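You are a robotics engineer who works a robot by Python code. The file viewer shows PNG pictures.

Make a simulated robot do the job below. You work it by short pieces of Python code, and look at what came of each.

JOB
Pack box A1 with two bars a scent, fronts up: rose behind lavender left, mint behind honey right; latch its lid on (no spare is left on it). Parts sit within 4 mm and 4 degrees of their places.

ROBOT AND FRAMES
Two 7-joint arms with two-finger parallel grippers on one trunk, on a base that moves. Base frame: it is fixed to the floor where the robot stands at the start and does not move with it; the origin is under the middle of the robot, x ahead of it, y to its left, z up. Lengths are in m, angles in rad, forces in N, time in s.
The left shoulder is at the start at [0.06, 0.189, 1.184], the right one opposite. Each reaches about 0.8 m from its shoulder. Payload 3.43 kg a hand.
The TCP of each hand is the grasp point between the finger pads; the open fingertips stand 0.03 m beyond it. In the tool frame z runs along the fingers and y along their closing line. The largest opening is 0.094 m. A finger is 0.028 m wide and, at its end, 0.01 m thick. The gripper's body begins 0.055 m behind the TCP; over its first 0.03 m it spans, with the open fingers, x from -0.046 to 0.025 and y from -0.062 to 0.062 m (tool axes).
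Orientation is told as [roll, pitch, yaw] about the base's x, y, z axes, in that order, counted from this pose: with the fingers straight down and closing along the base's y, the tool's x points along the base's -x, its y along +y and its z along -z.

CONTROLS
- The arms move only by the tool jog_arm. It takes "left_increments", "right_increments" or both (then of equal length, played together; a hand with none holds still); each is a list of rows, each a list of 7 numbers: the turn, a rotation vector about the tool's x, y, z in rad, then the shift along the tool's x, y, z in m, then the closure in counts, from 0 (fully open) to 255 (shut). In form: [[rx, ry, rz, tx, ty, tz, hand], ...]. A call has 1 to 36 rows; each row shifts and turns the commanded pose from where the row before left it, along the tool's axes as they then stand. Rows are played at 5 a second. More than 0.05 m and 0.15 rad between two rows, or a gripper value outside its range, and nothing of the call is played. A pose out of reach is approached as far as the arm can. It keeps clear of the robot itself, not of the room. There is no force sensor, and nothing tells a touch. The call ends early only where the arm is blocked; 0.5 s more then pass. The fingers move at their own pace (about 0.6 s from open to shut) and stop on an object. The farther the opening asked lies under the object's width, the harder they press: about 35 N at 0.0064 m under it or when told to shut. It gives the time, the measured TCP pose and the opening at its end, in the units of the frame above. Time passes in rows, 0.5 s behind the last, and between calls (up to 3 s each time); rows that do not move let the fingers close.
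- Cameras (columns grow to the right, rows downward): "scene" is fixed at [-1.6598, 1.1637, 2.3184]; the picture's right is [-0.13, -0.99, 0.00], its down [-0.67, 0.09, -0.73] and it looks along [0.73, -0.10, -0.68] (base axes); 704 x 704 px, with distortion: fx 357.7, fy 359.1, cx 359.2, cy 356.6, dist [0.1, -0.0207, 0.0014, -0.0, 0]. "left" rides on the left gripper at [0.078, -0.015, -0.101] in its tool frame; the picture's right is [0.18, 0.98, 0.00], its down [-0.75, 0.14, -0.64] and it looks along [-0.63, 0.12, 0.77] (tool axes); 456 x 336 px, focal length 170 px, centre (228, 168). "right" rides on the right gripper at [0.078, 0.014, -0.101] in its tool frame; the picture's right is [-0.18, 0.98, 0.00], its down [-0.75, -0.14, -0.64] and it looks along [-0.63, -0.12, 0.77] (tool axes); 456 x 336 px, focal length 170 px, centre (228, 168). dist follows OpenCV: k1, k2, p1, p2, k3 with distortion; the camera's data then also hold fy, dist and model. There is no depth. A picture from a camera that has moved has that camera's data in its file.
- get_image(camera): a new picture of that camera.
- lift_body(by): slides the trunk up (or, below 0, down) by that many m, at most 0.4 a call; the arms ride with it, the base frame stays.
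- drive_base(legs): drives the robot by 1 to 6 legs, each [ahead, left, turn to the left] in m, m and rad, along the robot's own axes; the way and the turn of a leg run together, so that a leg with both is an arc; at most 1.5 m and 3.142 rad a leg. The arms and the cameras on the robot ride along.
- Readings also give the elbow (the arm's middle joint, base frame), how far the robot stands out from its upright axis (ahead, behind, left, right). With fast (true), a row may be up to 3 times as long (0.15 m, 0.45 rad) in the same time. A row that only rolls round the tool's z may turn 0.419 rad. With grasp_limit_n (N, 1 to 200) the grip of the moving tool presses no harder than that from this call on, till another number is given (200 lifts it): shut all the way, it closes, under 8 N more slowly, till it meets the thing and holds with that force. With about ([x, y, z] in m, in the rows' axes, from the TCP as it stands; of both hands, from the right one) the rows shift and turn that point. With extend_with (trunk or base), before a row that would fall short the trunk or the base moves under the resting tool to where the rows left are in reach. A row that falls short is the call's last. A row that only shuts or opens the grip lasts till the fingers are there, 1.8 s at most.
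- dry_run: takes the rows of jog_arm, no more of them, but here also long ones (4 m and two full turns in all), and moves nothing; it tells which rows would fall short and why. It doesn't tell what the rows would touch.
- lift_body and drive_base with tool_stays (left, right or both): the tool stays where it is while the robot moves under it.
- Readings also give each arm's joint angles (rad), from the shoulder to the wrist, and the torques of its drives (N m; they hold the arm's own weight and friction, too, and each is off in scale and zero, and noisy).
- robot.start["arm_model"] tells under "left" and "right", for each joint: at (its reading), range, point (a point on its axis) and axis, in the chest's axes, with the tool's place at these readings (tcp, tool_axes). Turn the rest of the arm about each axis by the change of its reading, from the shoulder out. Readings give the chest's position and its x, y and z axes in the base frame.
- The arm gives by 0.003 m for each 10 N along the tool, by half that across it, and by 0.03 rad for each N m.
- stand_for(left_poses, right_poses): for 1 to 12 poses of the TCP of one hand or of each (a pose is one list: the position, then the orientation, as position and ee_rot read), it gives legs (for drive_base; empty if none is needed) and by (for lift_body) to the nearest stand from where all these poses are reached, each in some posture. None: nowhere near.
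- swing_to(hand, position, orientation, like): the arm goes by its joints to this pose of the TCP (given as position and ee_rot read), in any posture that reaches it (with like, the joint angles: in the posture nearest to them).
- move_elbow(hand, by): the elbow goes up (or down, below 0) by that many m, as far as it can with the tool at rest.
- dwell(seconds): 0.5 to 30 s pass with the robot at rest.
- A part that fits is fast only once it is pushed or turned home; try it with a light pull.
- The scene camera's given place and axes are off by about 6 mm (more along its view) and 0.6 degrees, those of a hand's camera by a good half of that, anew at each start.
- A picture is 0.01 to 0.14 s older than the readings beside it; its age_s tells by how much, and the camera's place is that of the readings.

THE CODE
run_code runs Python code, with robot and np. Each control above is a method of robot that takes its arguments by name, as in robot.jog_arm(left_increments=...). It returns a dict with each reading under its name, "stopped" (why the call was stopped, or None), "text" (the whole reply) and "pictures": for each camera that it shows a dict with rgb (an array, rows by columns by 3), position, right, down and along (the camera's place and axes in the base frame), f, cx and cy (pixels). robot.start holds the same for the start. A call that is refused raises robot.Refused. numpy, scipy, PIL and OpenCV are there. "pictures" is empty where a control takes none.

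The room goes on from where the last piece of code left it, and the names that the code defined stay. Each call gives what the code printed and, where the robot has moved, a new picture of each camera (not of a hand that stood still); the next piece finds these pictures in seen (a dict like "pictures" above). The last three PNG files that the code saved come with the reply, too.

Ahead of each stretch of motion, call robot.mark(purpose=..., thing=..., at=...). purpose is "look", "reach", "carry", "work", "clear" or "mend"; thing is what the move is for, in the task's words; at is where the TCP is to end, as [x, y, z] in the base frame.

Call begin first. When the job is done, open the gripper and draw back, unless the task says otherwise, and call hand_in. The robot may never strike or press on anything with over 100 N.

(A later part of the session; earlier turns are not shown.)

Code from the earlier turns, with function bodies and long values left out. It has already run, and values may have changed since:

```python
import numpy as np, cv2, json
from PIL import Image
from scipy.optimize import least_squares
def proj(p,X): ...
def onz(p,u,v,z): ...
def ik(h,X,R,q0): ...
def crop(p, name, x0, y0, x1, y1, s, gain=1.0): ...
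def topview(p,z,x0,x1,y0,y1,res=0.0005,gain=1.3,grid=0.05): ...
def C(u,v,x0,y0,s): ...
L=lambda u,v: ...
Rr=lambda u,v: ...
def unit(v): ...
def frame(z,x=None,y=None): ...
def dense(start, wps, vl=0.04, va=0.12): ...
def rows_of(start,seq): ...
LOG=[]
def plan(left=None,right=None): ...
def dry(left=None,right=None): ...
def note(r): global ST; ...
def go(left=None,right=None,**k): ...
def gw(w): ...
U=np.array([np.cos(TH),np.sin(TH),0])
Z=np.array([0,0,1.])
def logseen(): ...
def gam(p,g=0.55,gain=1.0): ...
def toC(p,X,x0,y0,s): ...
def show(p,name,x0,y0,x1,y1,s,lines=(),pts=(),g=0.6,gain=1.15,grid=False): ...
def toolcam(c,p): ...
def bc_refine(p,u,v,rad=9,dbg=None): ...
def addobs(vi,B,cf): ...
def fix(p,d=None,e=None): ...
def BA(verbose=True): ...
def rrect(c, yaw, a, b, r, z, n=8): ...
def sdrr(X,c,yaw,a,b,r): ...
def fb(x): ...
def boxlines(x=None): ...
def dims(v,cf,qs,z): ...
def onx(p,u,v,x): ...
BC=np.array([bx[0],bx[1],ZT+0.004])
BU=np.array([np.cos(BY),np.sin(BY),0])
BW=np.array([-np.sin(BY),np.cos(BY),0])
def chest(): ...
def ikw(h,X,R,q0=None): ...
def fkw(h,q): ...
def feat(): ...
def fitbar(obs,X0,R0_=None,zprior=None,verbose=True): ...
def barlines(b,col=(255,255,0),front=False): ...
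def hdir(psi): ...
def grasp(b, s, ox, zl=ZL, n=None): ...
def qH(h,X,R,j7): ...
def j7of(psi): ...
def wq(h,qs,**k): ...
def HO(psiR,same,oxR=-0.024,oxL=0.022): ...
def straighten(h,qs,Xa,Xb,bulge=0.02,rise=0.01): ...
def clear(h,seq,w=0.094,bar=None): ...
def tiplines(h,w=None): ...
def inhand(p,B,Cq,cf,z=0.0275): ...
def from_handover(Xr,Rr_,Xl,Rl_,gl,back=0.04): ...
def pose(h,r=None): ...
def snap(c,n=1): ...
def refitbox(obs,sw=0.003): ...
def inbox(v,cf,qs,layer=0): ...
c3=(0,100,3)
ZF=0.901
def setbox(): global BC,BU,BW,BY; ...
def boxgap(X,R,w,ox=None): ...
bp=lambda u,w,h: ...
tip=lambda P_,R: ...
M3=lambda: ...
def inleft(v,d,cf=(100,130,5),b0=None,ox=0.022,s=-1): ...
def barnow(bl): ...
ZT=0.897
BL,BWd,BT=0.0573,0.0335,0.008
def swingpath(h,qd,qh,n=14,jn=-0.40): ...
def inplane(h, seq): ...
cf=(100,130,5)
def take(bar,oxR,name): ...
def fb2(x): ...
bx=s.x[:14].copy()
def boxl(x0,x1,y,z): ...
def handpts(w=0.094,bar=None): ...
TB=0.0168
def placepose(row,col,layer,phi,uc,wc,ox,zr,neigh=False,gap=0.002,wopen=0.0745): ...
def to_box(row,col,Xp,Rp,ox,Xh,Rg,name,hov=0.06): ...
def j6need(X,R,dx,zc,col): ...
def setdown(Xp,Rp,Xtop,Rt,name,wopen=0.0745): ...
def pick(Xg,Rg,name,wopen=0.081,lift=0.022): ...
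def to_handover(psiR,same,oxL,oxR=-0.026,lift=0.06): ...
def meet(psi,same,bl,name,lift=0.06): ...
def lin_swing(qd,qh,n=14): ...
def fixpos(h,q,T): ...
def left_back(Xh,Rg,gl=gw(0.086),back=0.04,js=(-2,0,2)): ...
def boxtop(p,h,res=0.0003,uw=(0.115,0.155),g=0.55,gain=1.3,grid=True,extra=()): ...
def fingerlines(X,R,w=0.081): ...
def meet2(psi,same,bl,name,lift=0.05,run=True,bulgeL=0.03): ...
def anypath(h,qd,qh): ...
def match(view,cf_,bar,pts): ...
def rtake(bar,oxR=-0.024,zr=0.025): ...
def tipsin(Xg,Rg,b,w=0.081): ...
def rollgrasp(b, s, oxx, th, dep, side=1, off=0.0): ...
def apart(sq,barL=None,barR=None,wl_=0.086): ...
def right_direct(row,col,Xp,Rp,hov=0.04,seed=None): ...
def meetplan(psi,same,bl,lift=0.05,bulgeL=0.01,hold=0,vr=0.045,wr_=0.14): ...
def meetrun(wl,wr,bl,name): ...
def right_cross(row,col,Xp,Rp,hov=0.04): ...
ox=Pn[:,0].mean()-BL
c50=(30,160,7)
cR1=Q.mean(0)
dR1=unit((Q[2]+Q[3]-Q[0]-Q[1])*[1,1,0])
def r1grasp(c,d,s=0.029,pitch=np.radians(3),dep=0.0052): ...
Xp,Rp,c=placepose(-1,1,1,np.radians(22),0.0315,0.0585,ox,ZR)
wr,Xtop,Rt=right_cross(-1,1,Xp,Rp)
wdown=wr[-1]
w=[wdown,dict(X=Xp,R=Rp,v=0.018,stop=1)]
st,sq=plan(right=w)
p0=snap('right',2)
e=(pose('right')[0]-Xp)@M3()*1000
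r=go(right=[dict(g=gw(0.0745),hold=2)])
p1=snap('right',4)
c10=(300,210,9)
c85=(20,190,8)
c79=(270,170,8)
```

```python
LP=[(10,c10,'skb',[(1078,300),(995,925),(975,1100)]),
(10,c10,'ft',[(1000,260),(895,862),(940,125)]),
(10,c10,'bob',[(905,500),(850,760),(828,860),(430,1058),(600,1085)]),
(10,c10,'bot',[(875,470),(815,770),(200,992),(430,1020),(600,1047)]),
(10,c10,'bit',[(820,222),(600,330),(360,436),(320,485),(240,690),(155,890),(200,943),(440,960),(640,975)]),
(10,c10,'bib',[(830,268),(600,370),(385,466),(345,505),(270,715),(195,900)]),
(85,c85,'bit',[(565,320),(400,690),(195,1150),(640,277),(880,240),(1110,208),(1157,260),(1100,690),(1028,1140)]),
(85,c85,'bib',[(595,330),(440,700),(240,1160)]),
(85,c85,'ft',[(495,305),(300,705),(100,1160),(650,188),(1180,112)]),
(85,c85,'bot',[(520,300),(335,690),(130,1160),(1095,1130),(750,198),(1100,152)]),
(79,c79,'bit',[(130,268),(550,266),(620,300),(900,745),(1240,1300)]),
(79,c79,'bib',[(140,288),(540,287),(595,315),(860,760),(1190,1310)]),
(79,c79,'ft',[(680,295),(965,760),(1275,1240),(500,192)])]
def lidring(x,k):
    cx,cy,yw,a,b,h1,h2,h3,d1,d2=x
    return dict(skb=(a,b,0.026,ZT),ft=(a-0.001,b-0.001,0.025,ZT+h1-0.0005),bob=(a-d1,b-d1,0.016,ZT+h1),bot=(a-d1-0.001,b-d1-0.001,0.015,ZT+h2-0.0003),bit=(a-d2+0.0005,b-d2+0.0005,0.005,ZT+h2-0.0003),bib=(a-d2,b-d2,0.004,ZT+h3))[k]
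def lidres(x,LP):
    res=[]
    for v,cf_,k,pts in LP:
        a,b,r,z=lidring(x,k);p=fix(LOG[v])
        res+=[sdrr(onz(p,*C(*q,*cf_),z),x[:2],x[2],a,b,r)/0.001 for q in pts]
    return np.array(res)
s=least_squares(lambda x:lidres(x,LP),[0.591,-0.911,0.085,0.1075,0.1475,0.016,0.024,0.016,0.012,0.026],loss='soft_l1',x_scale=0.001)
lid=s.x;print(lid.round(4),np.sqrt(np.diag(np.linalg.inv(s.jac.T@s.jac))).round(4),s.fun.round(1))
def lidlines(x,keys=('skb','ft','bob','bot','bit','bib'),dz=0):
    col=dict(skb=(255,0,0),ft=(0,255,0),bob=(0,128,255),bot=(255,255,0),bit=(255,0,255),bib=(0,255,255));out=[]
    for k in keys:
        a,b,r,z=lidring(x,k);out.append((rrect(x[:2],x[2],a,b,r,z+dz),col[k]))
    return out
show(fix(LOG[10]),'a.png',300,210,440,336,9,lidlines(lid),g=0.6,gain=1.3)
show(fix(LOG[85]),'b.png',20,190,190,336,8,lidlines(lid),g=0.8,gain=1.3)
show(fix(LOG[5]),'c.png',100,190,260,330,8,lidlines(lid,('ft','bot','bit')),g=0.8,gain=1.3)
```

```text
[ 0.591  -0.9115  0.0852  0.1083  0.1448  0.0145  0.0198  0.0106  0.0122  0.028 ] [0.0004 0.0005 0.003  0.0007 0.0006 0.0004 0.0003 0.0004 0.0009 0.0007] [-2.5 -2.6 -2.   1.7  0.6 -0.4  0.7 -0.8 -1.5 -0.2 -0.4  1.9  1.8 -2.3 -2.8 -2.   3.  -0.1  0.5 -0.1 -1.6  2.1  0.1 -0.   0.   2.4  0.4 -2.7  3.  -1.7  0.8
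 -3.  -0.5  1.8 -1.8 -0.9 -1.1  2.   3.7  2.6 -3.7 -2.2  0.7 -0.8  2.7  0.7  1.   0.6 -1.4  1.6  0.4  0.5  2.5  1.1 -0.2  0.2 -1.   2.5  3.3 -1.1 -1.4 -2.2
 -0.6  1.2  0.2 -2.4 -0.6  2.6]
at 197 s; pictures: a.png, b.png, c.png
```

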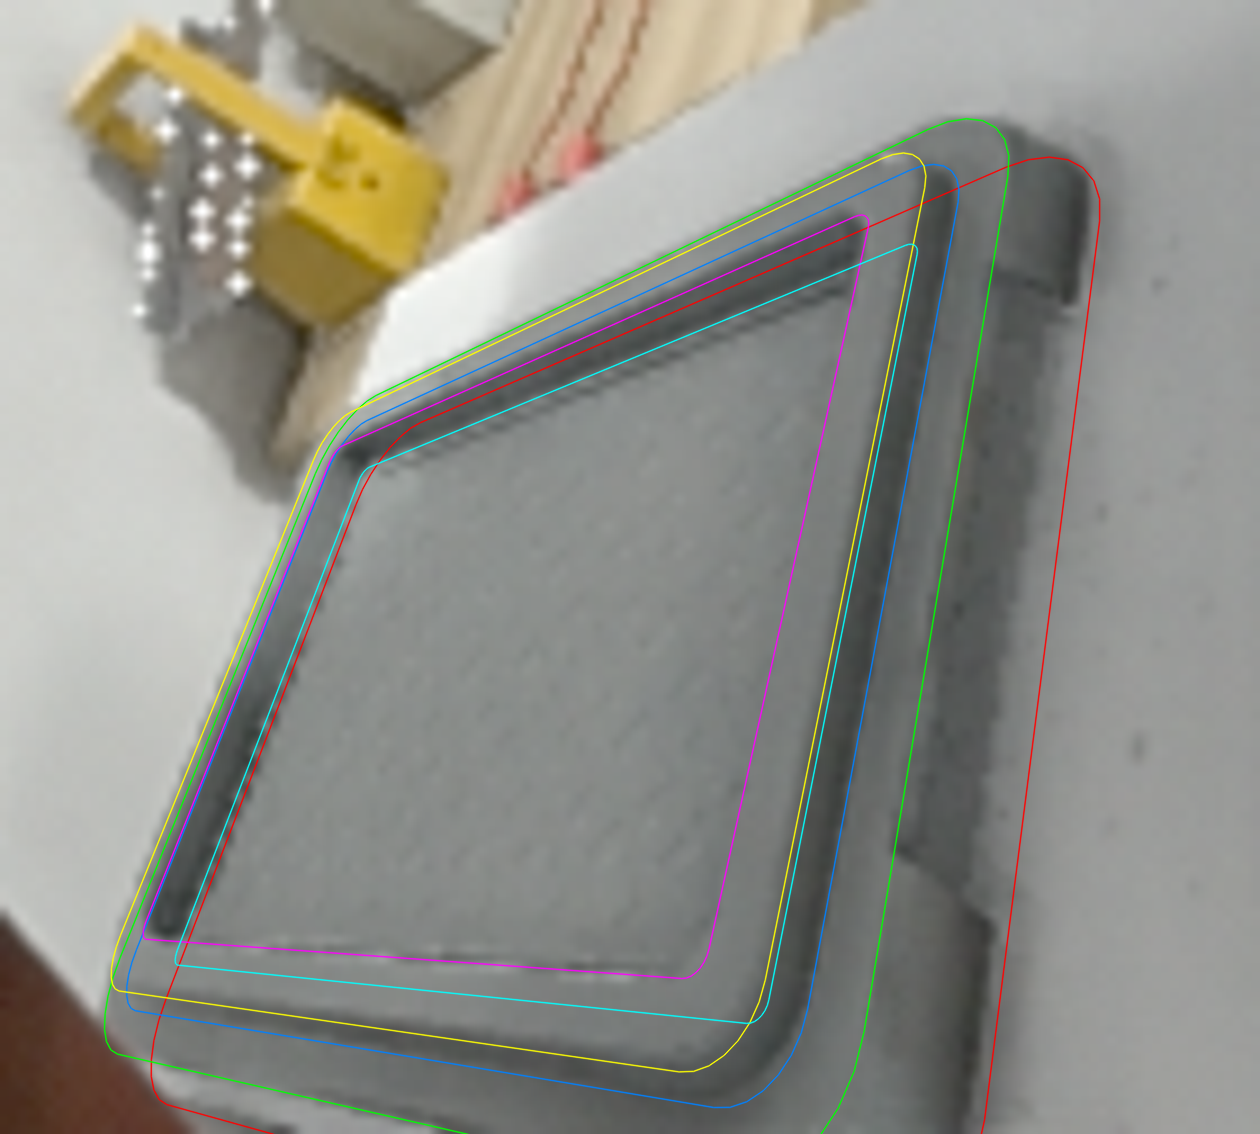

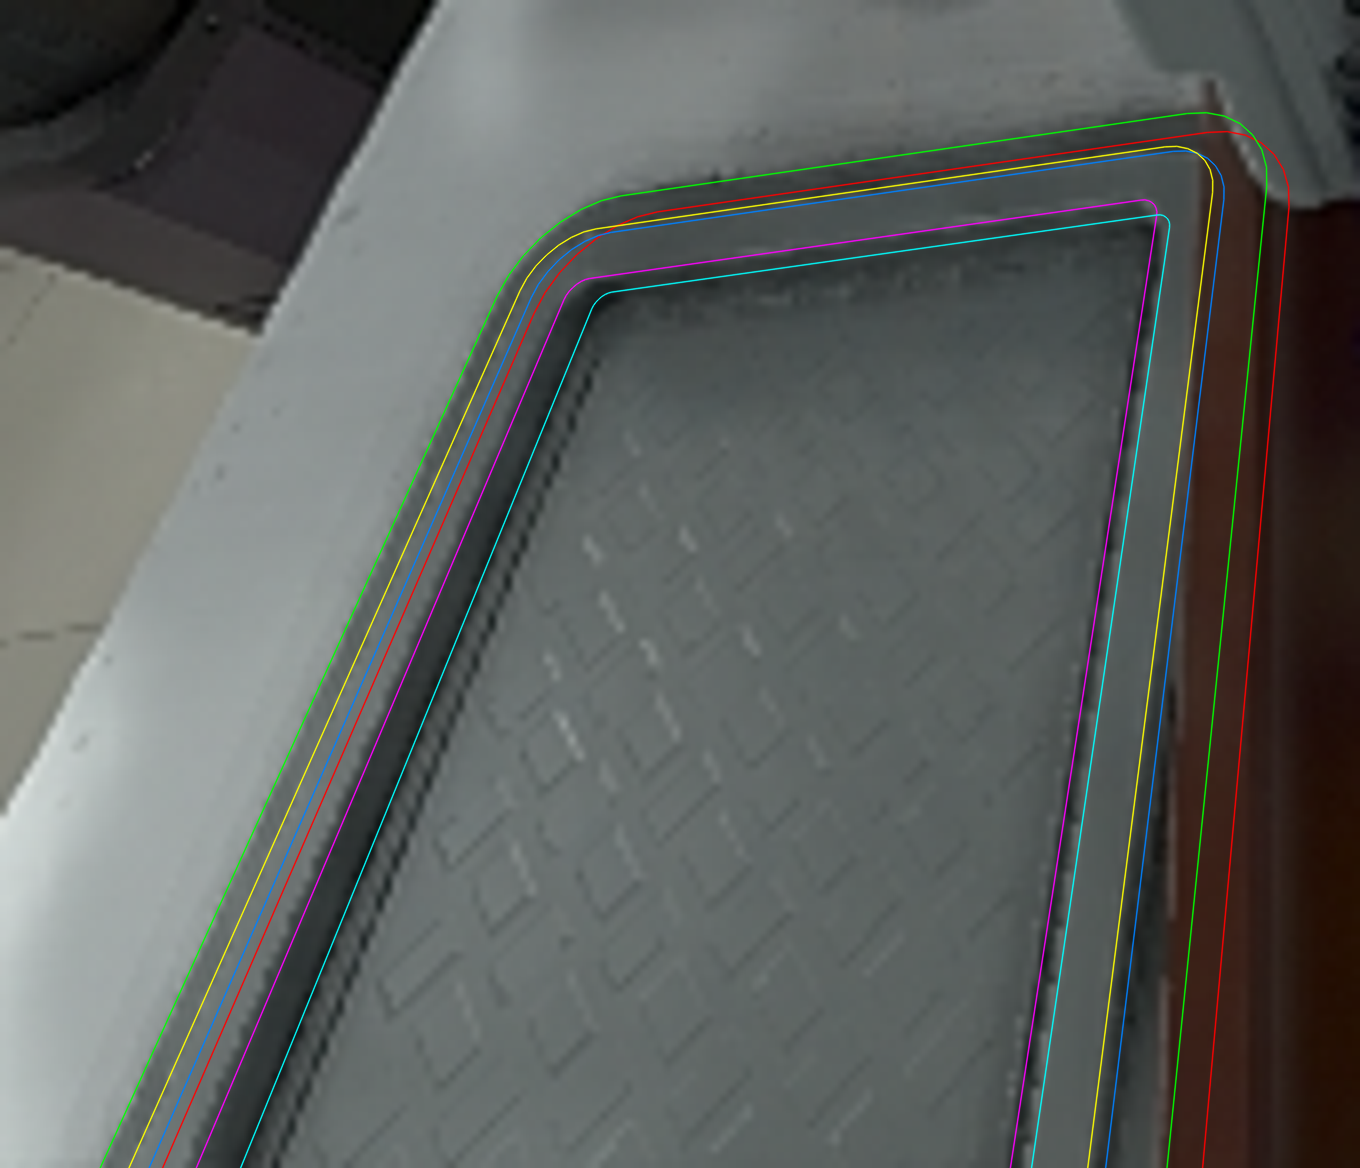

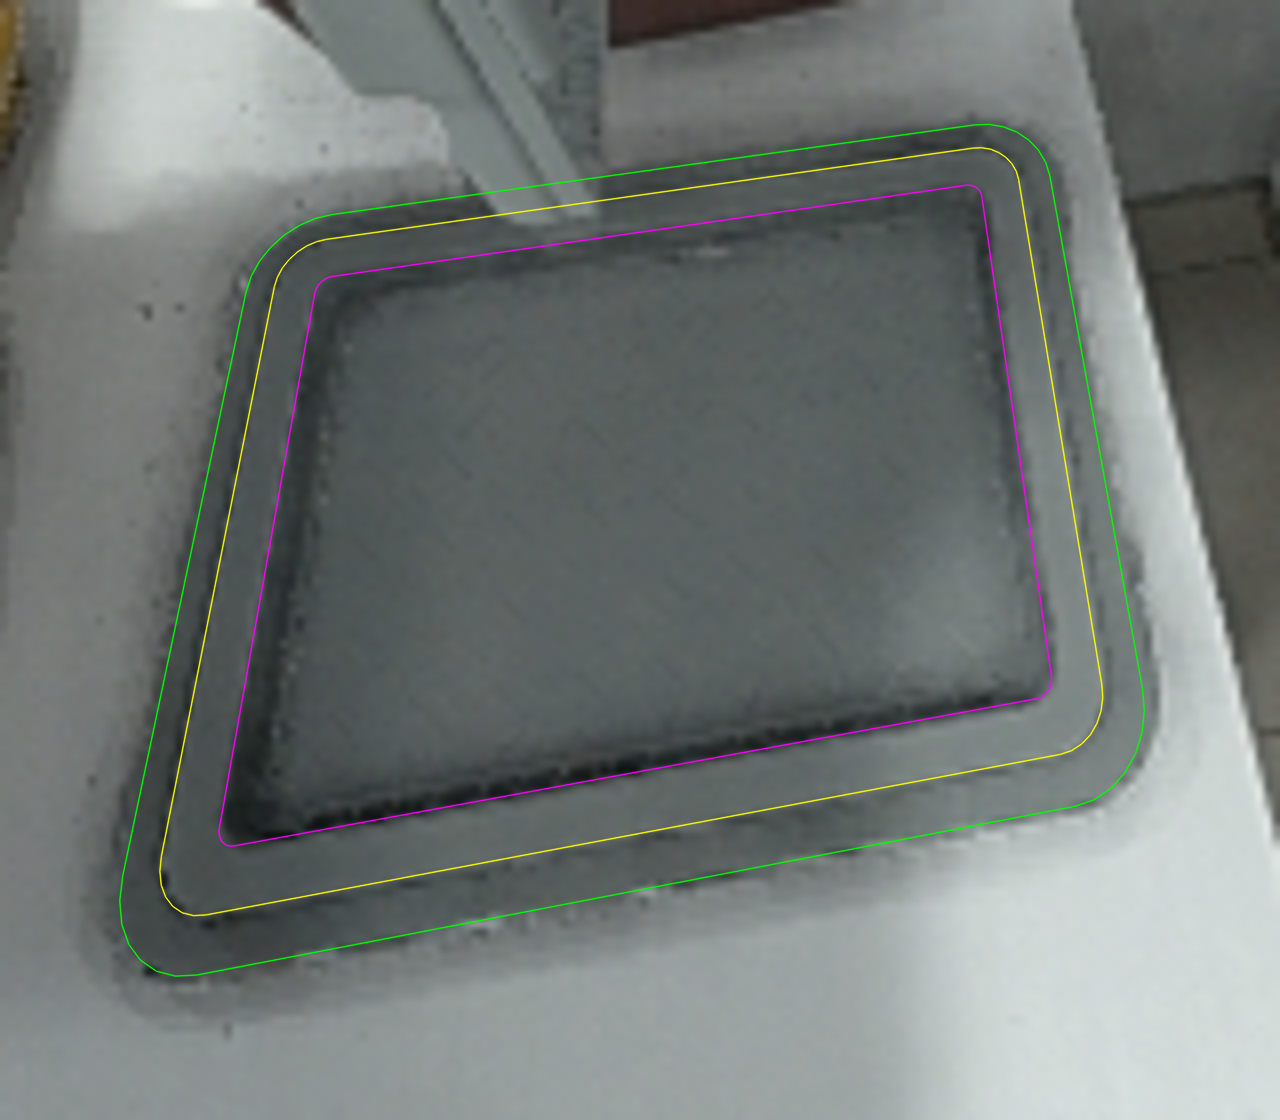

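```python
PL=BC+0.155*BW+0.11*Z
for i,q in enumerate(LOG):
    if q['cam']=='scene':continue
    p_=fix(q)
    for nm_,PP_ in(('L',PL),('R',BC-0.155*BW+0.11*Z)):
        d=(PP_-p_['position']);uv=proj(p_,PP_[None])[0]
        if d@p_['along']>0 and -20<uv[0]<476 and -20<uv[1]<300 and (np.sign((p_['position']-PP_)@BW)==(1 if nm_=='L' else -1) or abs((p_['position']-PP_)@BW)<0.1): print(nm_,i,q['cam'],(np.array([456,336])-uv).round(0),'cam u,w,h',((p_['position']-BC)@M3()).round(3))
```

```text
L 1 right [274.  58.] cam u,w,h [-0.658  0.6    0.346]
L 2 left [346. 197.] cam u,w,h [-0.251  0.424  0.482]
L 4 left [329. 246.] cam u,w,h [-0.125  0.35   0.482]
R 5 right [224. 145.] cam u,w,h [-0.401 -0.065  0.485]
L 7 left [329. 245.] cam u,w,h [-0.127  0.352  0.482]
L 8 left [318.  53.] cam u,w,h [-0.08   0.874  0.2  ]
L 15 left [295.  55.] cam u,w,h [-0.042  0.663  0.246]
L 24 left [209. 241.] cam u,w,h [-0.149  0.431  0.306]
L 27 left [296.  67.] cam u,w,h [-0.038  0.677  0.265]
L 29 left [302.  37.] cam u,w,h [-0.036  0.677  0.208]
L 30 left [141. 215.] cam u,w,h [-0.135  0.454  0.244]
L 34 left [136. 245.] cam u,w,h [-0.084  0.45   0.243]
L 35 left [214.  58.] cam u,w,h [-0.042  0.654  0.227]
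L 40 left [212.  39.] cam u,w,h [-0.044  0.65   0.187]
L 41 left [134. 238.] cam u,w,h [-0.093  0.452  0.249]
L 54 left [240. 152.] cam u,w,h [-0.054  0.45   0.399]
L 57 left [299.  50.] cam u,w,h [-0.054  0.698  0.218]
L 63 left [132. 240.] cam u,w,h [-0.094  0.454  0.251]
L 66 left [465. 235.] cam u,w,h [-0.083  0.254  0.22 ]
L 75 left [54. 63.] cam u,w,h [0.055 0.375 0.221]
at 197 s; pictures: none, as the robot has not moved
```

```python
def rectview(p,tgt,up,fov,n=900,g=0.7,gain=1.3,lines=()):
    # virtual camera at the same place, aimed at tgt
    a=unit(tgt-p['position']);ri=unit(np.cross(a,up));dn=np.cross(a,ri);f=n/2/np.tan(fov/2)
    v=dict(position=p['position'],right=ri,down=dn,along=a,f=f,cx=n/2,cy=n/2)
    uu,vv=np.meshgrid(np.arange(n),np.arange(n))
    D=a+((uu.ravel()-n/2)/f)[:,None]*ri+((vv.ravel()-n/2)/f)[:,None]*dn
    uv=proj(p,p['position']+D).reshape(n,n,2).astype(np.float32)
    im=cv2.remap(np.ascontiguousarray(gam(p,g,gain)['rgb']),uv[...,0],uv[...,1],cv2.INTER_CUBIC)
    for ln,col in lines:
        d=np.array(ln)-p['position'];q=np.stack([d@ri/(d@a)*f+n/2,d@dn/(d@a)*f+n/2],1)
        cv2.polylines(im,[np.round(q*8).astype(np.int32)],False,col,1,cv2.LINE_AA,3)
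    return im,v
def vray(v,u,w): return unit(v['along']+(u-v['cx'])/v['f']*v['right']+(w-v['cy'])/v['f']*v['down'])
def vtri(obs):
    A=np.zeros((3,3));b=np.zeros(3)
    for v,u,w in obs:
        d=vray(v,u,w);M=np.eye(3)-np.outer(d,d);A+=M;b+=M@v['position']
    X=np.linalg.solve(A,b);return X,[round(float(np.linalg.norm(np.cross(X-v['position'],vray(v,u,w))))*1000,1) for v,u,w in obs]
VV={};ims=[]
for i,fov in((63,0.6),(75,0.85),(66,1.1),(24,0.55)):
    im,VV[i]=rectview(fix(LOG[i]),PL,Z,fov,700,lines=boxlines()[:1]);ims.append(im)
Image.fromarray(np.vstack([np.hstack(ims[:2]),np.hstack(ims[2:])])).save('a.png')
ims=[]
for i,fov in((7,0.45),(6,0.9),(57,0.33),(30,0.6)):
    im,VV[i]=rectview(fix(LOG[i]),PL,Z if i!=6 else BU,fov,700,lines=boxlines()[:1] if i>20 else ());ims.append(im)
Image.fromarray(np.vstack([np.hstack(ims[:2]),np.hstack(ims[2:])])).save('b.png')
print([((LOG[i]['position']-BC)@M3()).round(3) for i in(6,)])
```

```text
[array([-0.123,  0.018,  0.36 ])]
at 197 s; pictures: a.png, b.png
```

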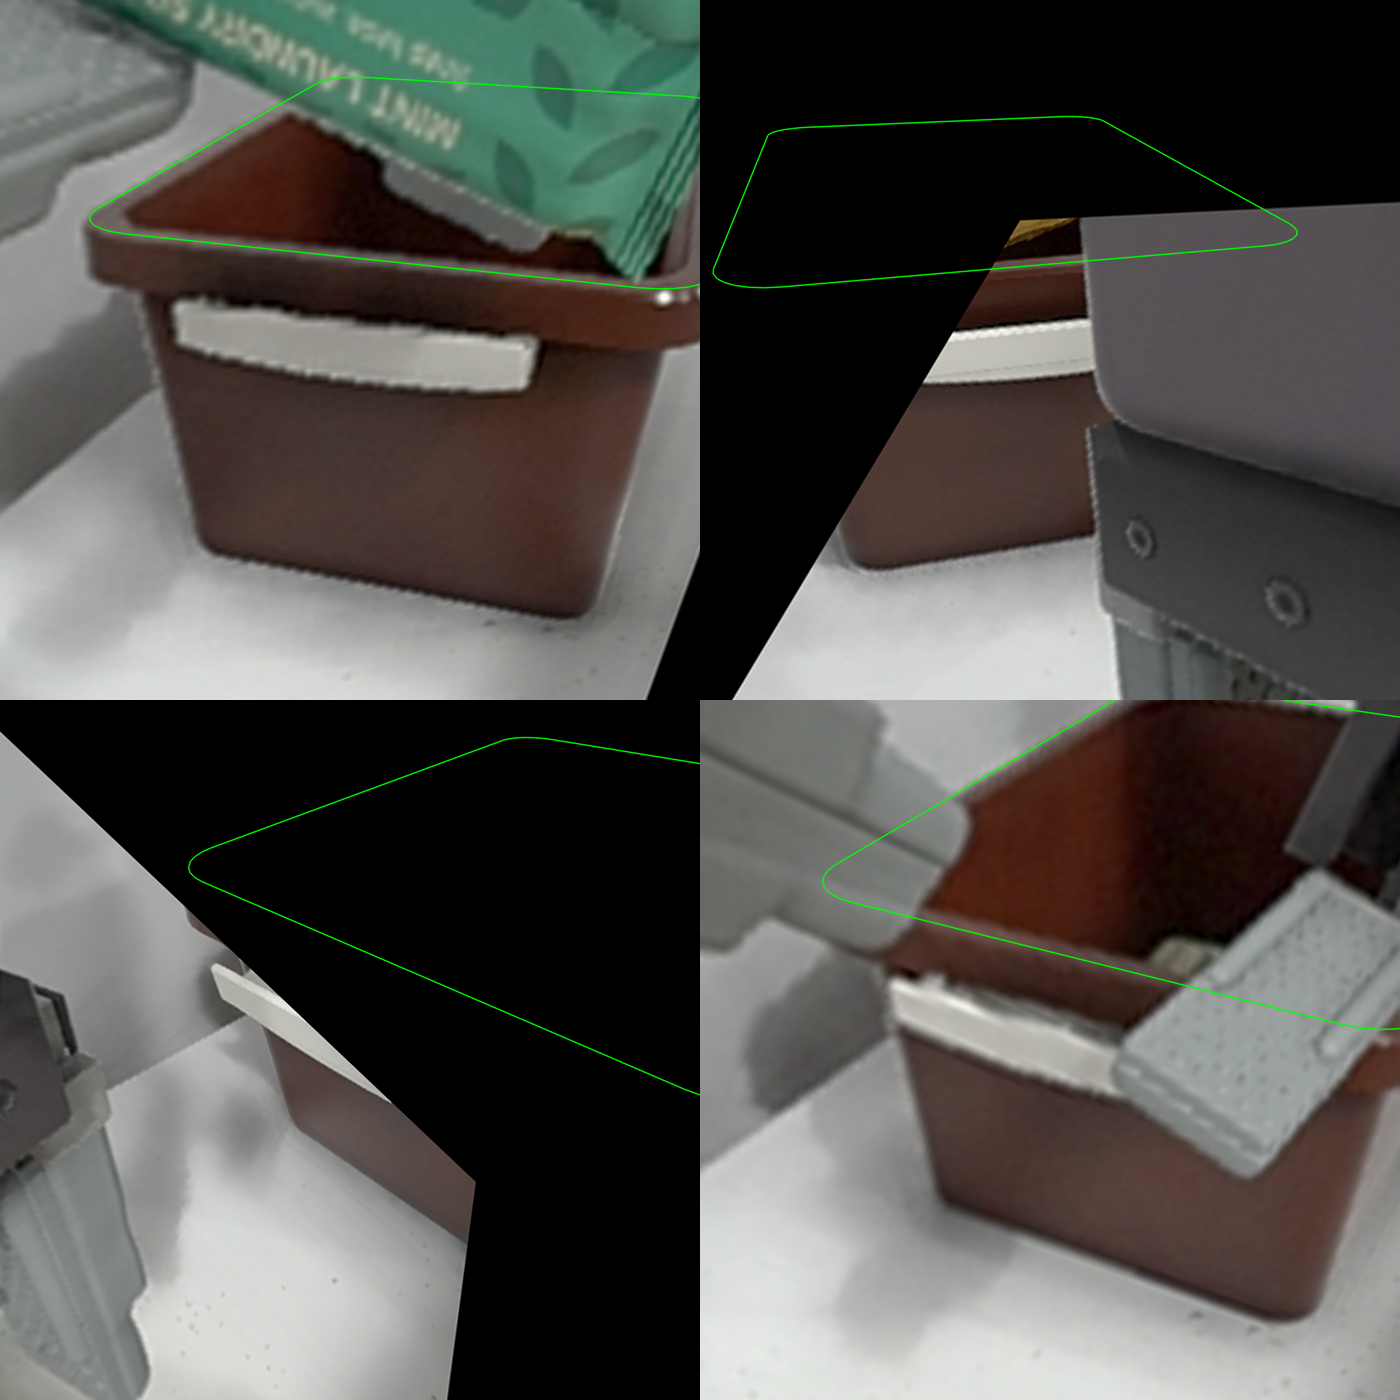

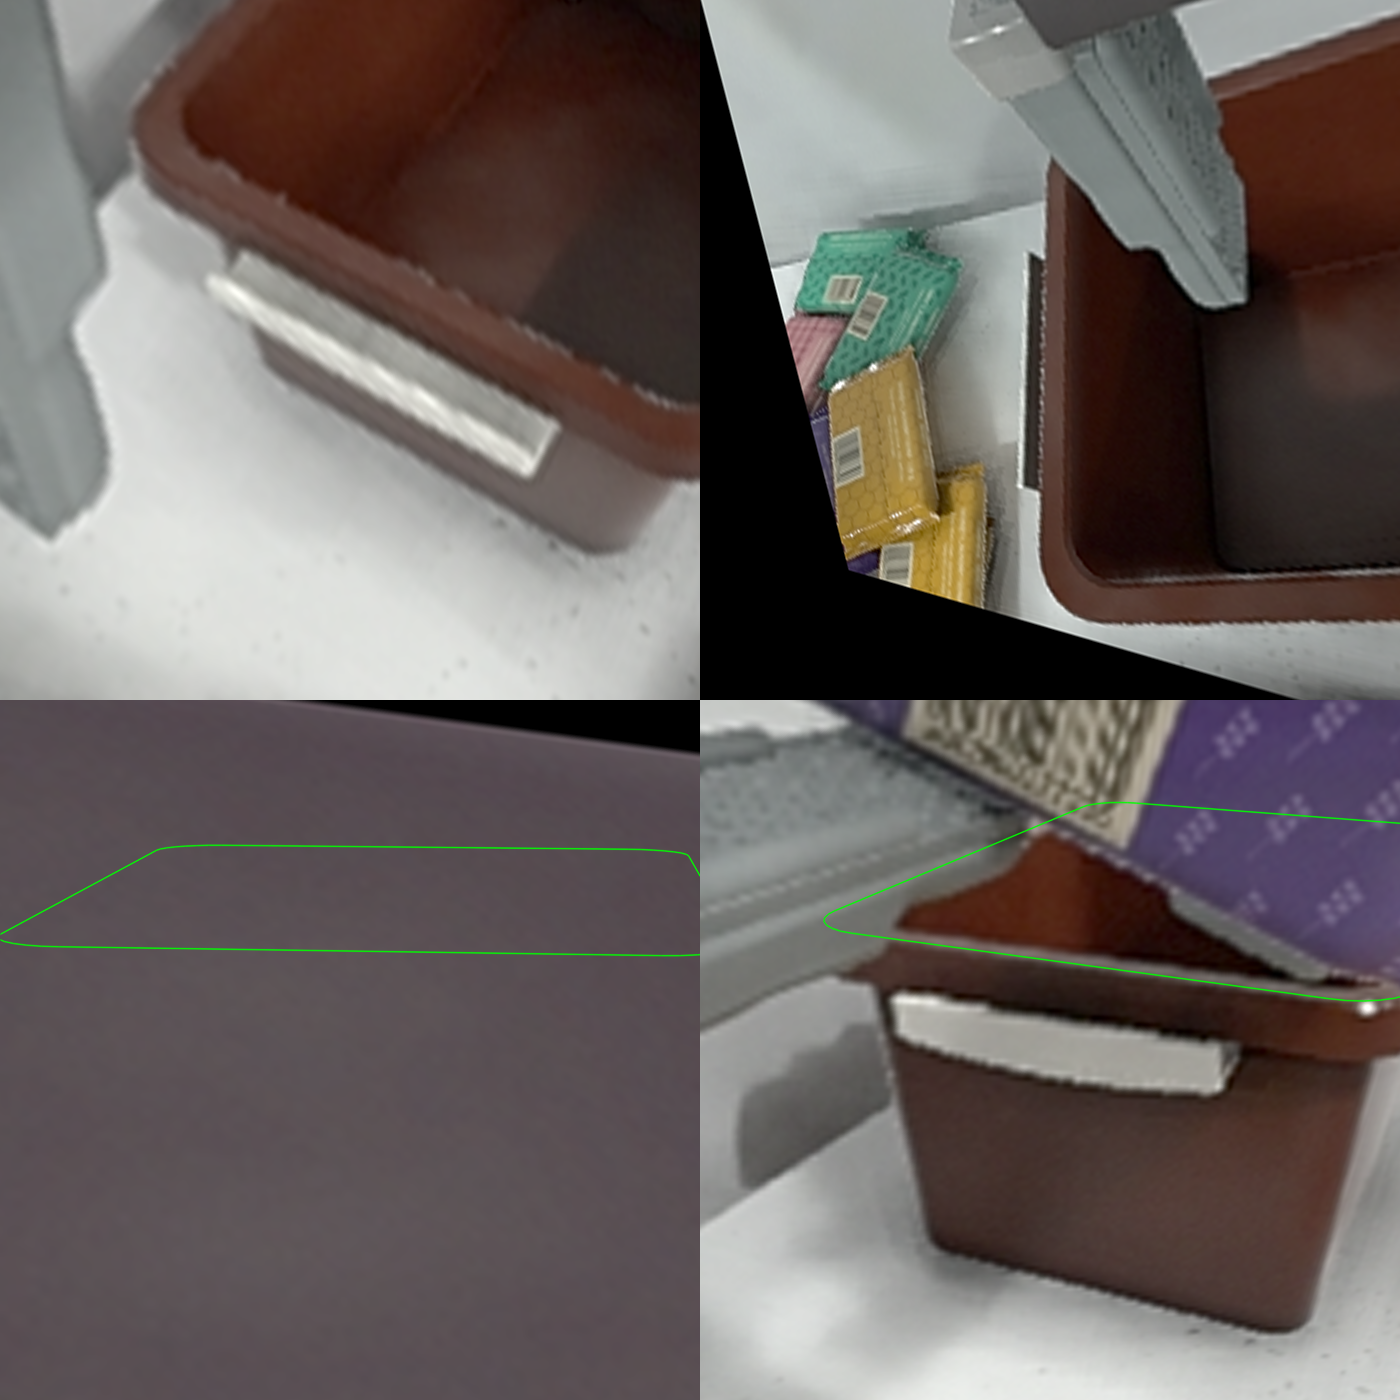

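```python
def tri2(obs):
    A=np.zeros((3,3));b=np.zeros(3);ds=[]
    for i,cf_,q in obs:
        p=fix(LOG[i]);d=unit(onz(p,*C(*q,*cf_),p['position'][2]-0.1)-p['position']);M=np.eye(3)-np.outer(d,d);A+=M;b+=M@p['position'];ds.append((p['position'],d))
    X=np.linalg.solve(A,b);print(X.round(4),[round(float(np.linalg.norm(np.cross(X-o,d)))*1000,1) for o,d in ds]);return X
K1=tri2([(84,cf,(768,632)),(50,c50,(862,515)),(35,c3,(980,548))])
K2=onz(fix(LOG[84]),*C(1025,513,*cf),K1[2])
Q=np.array([onz(fix(LOG[84]),*C(*q,*cf),ZT+BT) for q in[(312,962),(514,348),(790,394)]]);print(Q)
d_=unit(Q[1]-Q[0]);print(d_,dR1,(Q[0]+Q[2])/2,cR1)
Mx=np.stack([dR1,np.cross(dR1,Z),Z],1)
print('spare crimp',((K1-cR1)@Mx*1000).round(1),((K2-cR1)@Mx*1000).round(1))
mt=[onz(fix(LOG[84]),*C(*q,*cf),ZT+BT) for q in[(700,335),(875,440),(960,490)]];print('mint edge',[((m-cR1)@Mx*1000).round(1) for m in mt])
Xg,Rg=r1grasp(cR1,dR1,s=0.031,pitch=np.radians(2))
print('finger',np.round((np.array([(a*0.014,-(0.038+t),z) for t,z in((0,0.03),(0.01,0.03),(0.01,0.003),(0.0145,0.003)) for a in(1,-1)])@Rg.T+Xg-cR1)@Mx*1000,1).tolist())
print('finger',np.round((np.array([(a*0.014,(0.038+t),z) for t,z in((0,0.03),(0.01,0.03)) for a in(1,-1)])@Rg.T+Xg-cR1)@Mx*1000,1).tolist())
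```

```text
[ 0.5518 -0.3197  0.9317] [1.7, 0.7, 1.4]
[[ 0.4688 -0.327   0.905 ]
 [ 0.5315 -0.232   0.905 ]
 [ 0.5883 -0.2692  0.905 ]]
[0.5504 0.8349 0.    ] [0.5547 0.832  0.    ] [ 0.5286 -0.2981  0.905 ] [ 0.5285 -0.2979  0.905 ]
spare crimp [-5.2 31.5 26.7] [24.7 75.1 26.7]
mint edge [array([69.3, 10.6,  0. ]), array([49. , 53.8,  0. ]), array([40.5, 72.2,  0. ])]
finger [[17.0, 38.0, -5.7], [45.0, 38.0, -4.7], [17.0, 48.0, -5.7], [45.0, 48.0, -4.7], [16.1, 48.0, 21.3], [44.0, 48.0, 22.3], [16.1, 52.5, 21.3], [44.0, 52.5, 22.3]]
finger [[17.0, -38.0, -5.7], [45.0, -38.0, -4.7], [17.0, -48.0, -5.7], [45.0, -48.0, -4.7]]
at 197 s; pictures: none, as the robot has not moved
```

```python
a=boxtop(fix(LOG[86]),2*BT,res=0.0003,uw=(0.1,0.14));b=boxtop(fix(LOG[87]),2*BT,res=0.0003,uw=(0.1,0.14))
Image.fromarray(np.vstack([a,b])).save('a.png')
LC=np.array([lid[0],lid[1],ZT]);LU=np.array([np.cos(lid[2]),np.sin(lid[2]),0]);LW=np.cross(Z,LU)
Rlid=frame(-Z,x=-LU);bw=lid[4]-(lid[8]+lid[9])/2;print('band centre',bw)
XgR=LC-bw*LW+(0.0155+0.03)*Z;XgL=LC+bw*LW+(0.0155+0.03)*Z
print(XgL,XgR,ikw('right',XgR,Rlid,[-0.3,0.7,0.2,1.8,0,-0.2,-1.1]),ikw('left',XgL,Rlid,[-1.2,0.9,0.2,1.6,0,0.3,1.2]))
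X,R=pose('right')
w=[dict(X=X-0.02*R[:,2]+0.01*Z,v=0.025),dict(X=Xtop,R=Rt,v=0.04),dict(X=[0.70,-0.99,1.11],R=frame(-Z,x=unit(-BW-U))),dict(X=XgR+0.06*Z,R=Rlid,g=gw(0.035))]
st,sq=plan(right=w);print(clear('right',sq['right'])[:,1].round(3))
r=dry(right=w)
r=dry(right=w+[dict(X=XgR),dict(X=XgR+0.15*Z)])
```

```text
band centre 0.12471896960313301
[ 0.5804 -0.7872  0.9425] [ 0.6016 -1.0357  0.9425] (array([ 1.1416,  0.911 ,  0.4159,  1.9658, -0.01  , -0.1503, -1.1089]), np.float64(7.4344733454185595e-06)) (array([-1.2614,  1.0625,  0.2609,  1.5613, -0.0056,  0.2578,  1.244 ]), np.float64(1.414770047704543e-06))
[0.923 0.946 0.982 1.024 1.064 1.084 1.085 1.084 1.083 1.082 1.082 1.081 1.075 9.    9.    9.    9.    9.    9.    9.    9.   ]
rows [21]
every row is in reach
rows [26]
every row is in reach
at 197 s; pictures: scene, a.png
```

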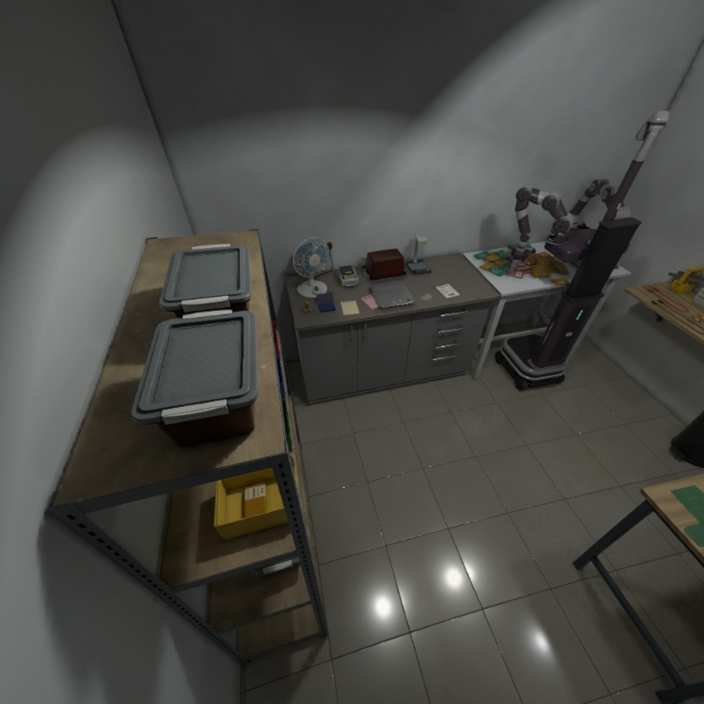

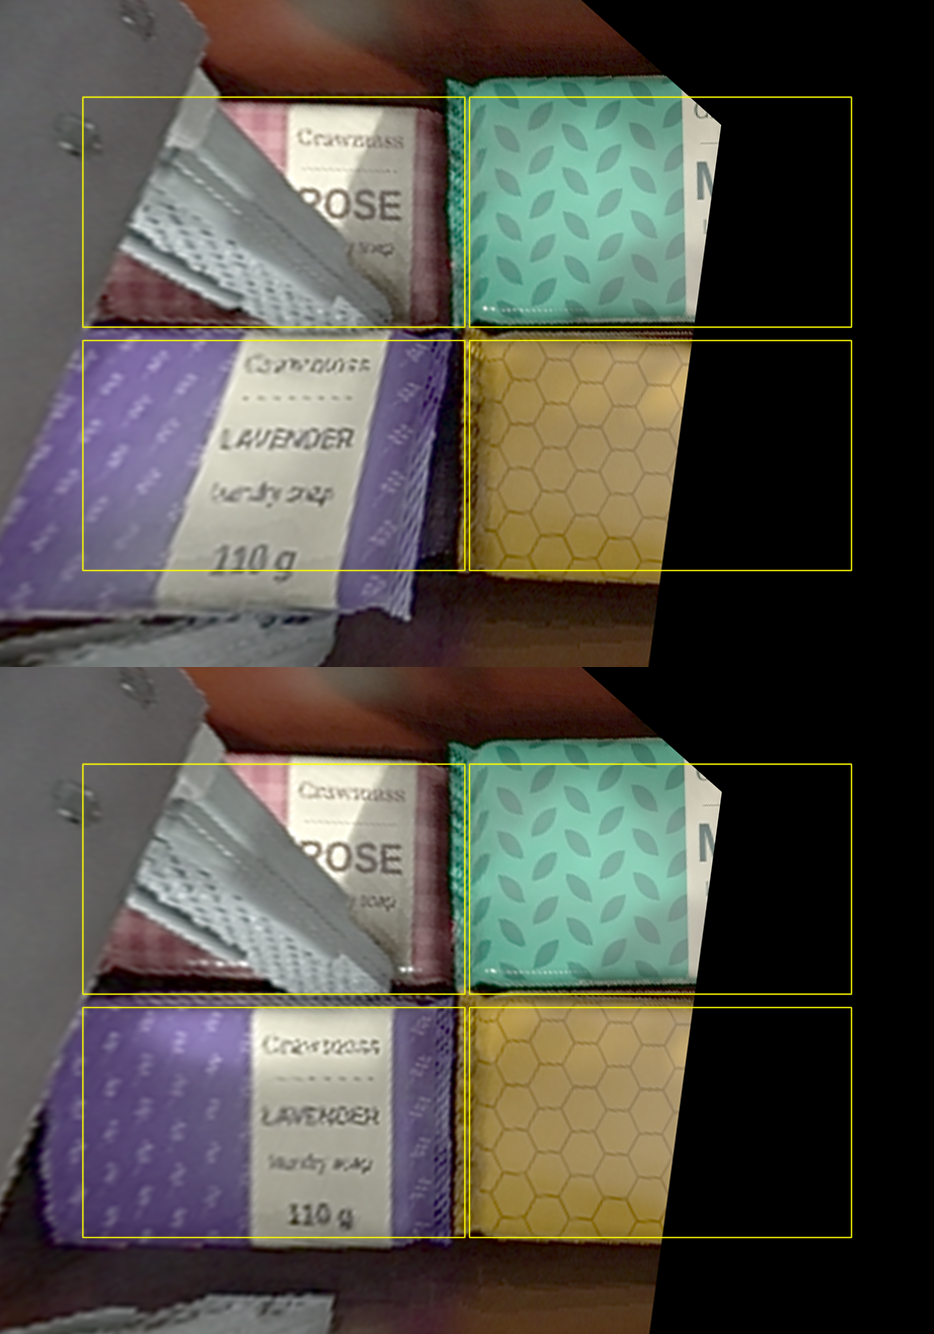

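```python
from scipy.ndimage import map_coordinates,gaussian_filter1d
def prof(i,h,w0,w1,us):
    p=fix(LOG[i]);f=p['f32'] if 'f32' in p else p['rgb'].astype(float);ws=np.linspace(w0,w1,25);out=0
    for w_ in ws:
        uv=proj(p,BC+us[:,None]*BU+w_*BW+h*Z)
        out=out+np.stack([map_coordinates(f[...,k],[uv[:,1],uv[:,0]],order=3,mode='constant') for k in range(3)],1)
    return out/len(ws)
def strip(i,h,w0,w1,res=0.0002,g=0.5,gain=1.3,hh=110):
    p=fix(LOG[i]);us=np.arange(-0.13,0.13,res);ws=np.linspace(w1,w0,hh)
    Ug,Wg=np.meshgrid(us,ws);uv=proj(p,BC+Ug.ravel()[:,None]*BU+Wg.ravel()[:,None]*BW+h*Z).reshape(Ug.shape+(2,)).astype(np.float32)
    im=cv2.remap(np.ascontiguousarray(gam(p,g,gain)['rgb']),uv[...,0],uv[...,1],cv2.INTER_CUBIC)
    for u in np.arange(-0.12,0.121,0.01):
        x=int(round((u+0.13)/res));cv2.line(im,(x,0),(x,14 if round(u*100)%5==0 else 7),(255,255,0),1)
    cv2.putText(im,'%d h=%.3f'%(i,h),(5,hh-8),0,0.5,(0,255,255),1)
    return im
HR=bx[3]-ZF
rows=[strip(79,HR,-0.06,-0.02),strip(79,BT+TB,-0.08,-0.04),strip(79,HR,0.0,0.04),strip(79,BT,0.015,0.05),strip(85,HR,-0.06,-0.02),strip(85,BT+TB,-0.06,-0.02),strip(51,HR,-0.06,-0.02),strip(51,BT,-0.08,-0.04),strip(51,0,0.01,0.05)]
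Image.fromarray(np.vstack(rows)).save('a.png')
for i in(79,85,51):print(i,((fix(LOG[i])['position']-BC)@M3()).round(4))
```

```text
79 [0.0119 0.049  0.3277]
85 [-0.0196 -0.0446  0.3322]
51 [0.011  0.0453 0.3272]
at 197 s; pictures: a.png
```

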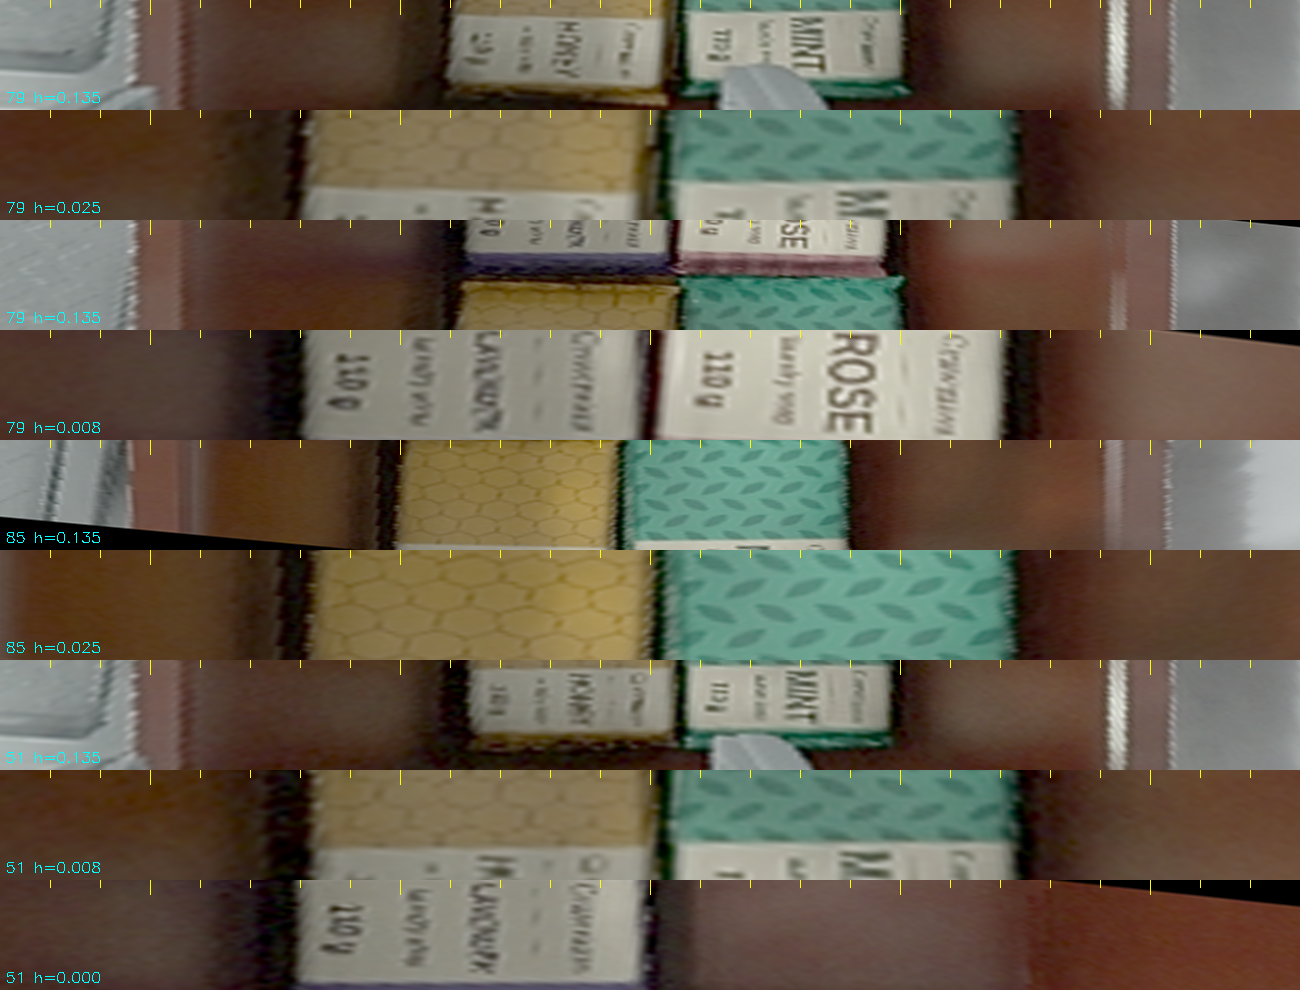

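```python
def shift(i,j,x0,y0,x1,y1):
    a=LOG[i]['f32'][::-1,::-1].mean(2).astype(np.float32);b=LOG[j]['f32'][::-1,::-1].mean(2).astype(np.float32)
    a=np.log(a+8);b=np.log(b+8)
    yy,xx=np.mgrid[y0:y1,x0:x1];A=a[y0:y1,x0:x1];A=(A-A.mean())/A.std()
    def f(d):
        B=map_coordinates(b,[yy+d[1],xx+d[0]],order=3,mode='nearest');return ((B-B.mean())/B.std()-A).ravel()
    best=min((least_squares(f,[dx,0.],diff_step=None,x_scale=1) for dx in(0.3,2.,5.)),key=lambda s:s.cost)
    return best.x.round(2)
for nm_,rg in dict(background=(5,40,60,120),rim=(20,150,60,200),mint=(310,230,380,310),honey=(215,260,275,325),rose=(315,155,335,180),gripper=(130,115,200,145),frontwall=(60,110,90,150)).items():
    print(nm_,shift(86,87,*rg))
Image.fromarray(np.hstack([show(fix(LOG[i]),None,0,0,160,336,3,g=0.6) for i in(86,87)])).save('a.png')
```

```text
background [0.4  0.02]
rim [4.45 1.7 ]
mint [3.06 0.53]
honey [2.8  0.44]
rose [ 4.98 -1.32]
gripper [ 0.01 -0.03]
frontwall [3.07 1.7 ]
at 197 s; pictures: a.png
```

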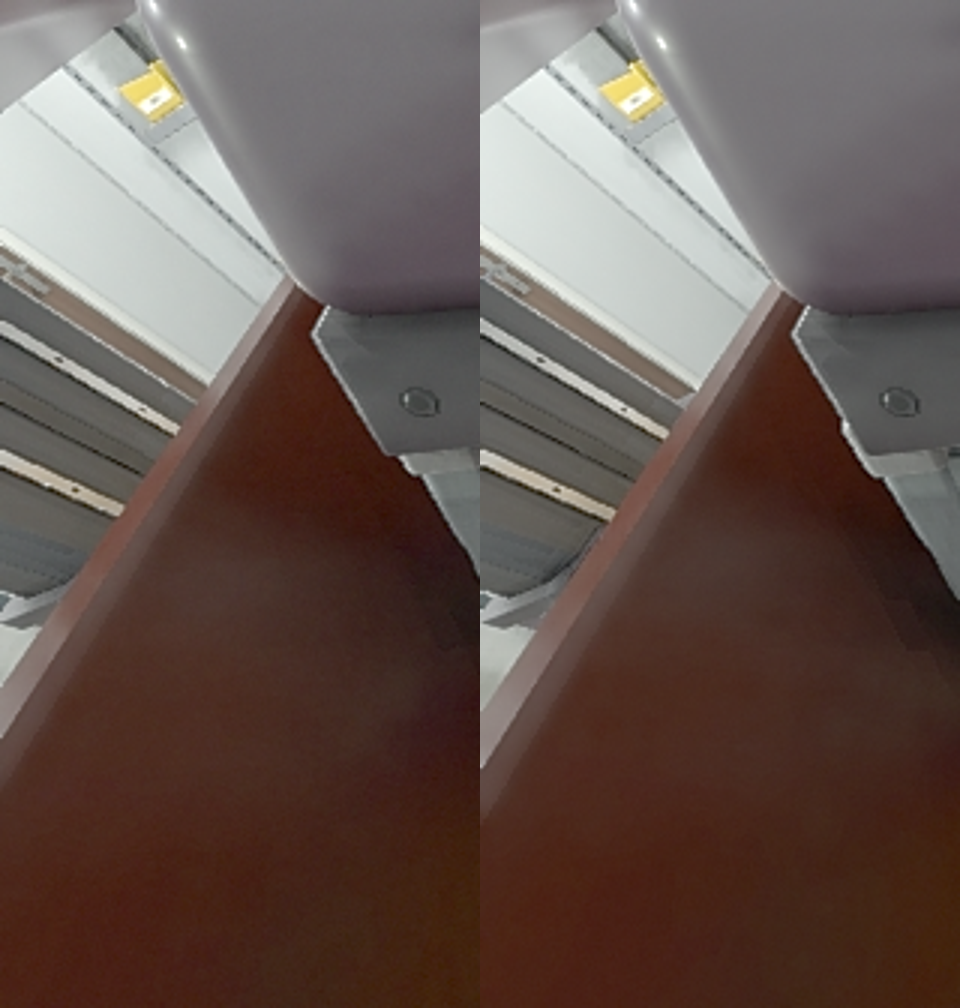

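```python
X,R=pose('right')
wr=[dict(X=X-0.02*R[:,2]+0.01*Z,v=0.025),dict(X=Xtop,R=Rt,v=0.04)]
Xg,Rg=r1grasp(cR1,dR1,s=0.0285,pitch=np.radians(3),dep=0.0052);print(Xg)
wl=[dict(X=Xg+0.03*Z,R=Rg,g=gw(0.0775),v=0.02),dict(X=Xg,v=0.016,stop=1),dict(hold=1),dict(g=255,hold=1),dict(hold=1)]
r=dry(left=wl,right=wr);assert 'every row' in r['text']
robot.mark(purpose="reach",thing="rose bar",at=[float(a) for a in Xg])
r=go(left=wl,right=wr,grasp_limit_n=200)
assert 0.064<r['left_gripper_width']<0.0705
nR1=np.cross(dR1,Z);X,R=pose('left')
robot.mark(purpose="carry",thing="rose bar",at=[float(a) for a in X-0.016*nR1+0.02*Z])
r=go(left=[dict(X=X-0.008*nR1+0.006*Z,v=0.01),dict(X=X-0.016*nR1+0.02*Z,v=0.012)])
pl,pr=snap('left',2),snap('right',5)
show(fix(pl),'a.png',100,100,400,336,4,g=0.8)
show(fix(pr),'b.png',0,100,456,336,3,boxlines(),g=0.5,gain=1.3)
i=len(LOG)-1
Image.fromarray(np.vstack([strip(i,HR,-0.06,-0.02),strip(i,BT+TB,-0.06,-0.02),strip(i,HR,0.0,0.04),strip(i,BT+TB,0.015,0.05),strip(i,BT,0.015,0.05)])).save('c.png')
```

```text
[ 0.5434 -0.2755  0.9298]
rows [8, 8]
every row is in reach
left rows 8 t 198.7 pos [ 0.5449 -0.2758  0.931 ] err mm [ 1.5 -0.3  1.2] rot err [-0.004  0.003  0.004] w 0.0682 q [0.724, 0.99, 0.527, 2.168, 0.012, -0.59, 0.145]
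right rows 8 t 198.7 pos [ 0.8205 -0.8537  1.1257] err mm [-0.9 -0.7  0.7] rot err [-0.002  0.003  0.002] w 0.0739 q [0.239, 0.525, 0.342, 1.707, -0.072, 0.712, -1.827]
chest [0.3768, -0.6141, 1.324] log 87
left rows 4 t 200.1 pos [ 0.5326 -0.2665  0.9494] err mm [ 1.   0.4 -1.6] rot err [0.003 0.001 0.   ] w 0.0682 q [0.806, 0.922, 0.524, 2.227, 0.009, -0.583, 0.066]
chest [0.377, -0.6134, 1.3238] log 87
snap left 88
snap right 89
at 200 s; pictures: scene, right, left, a.png, b.png, c.png
```

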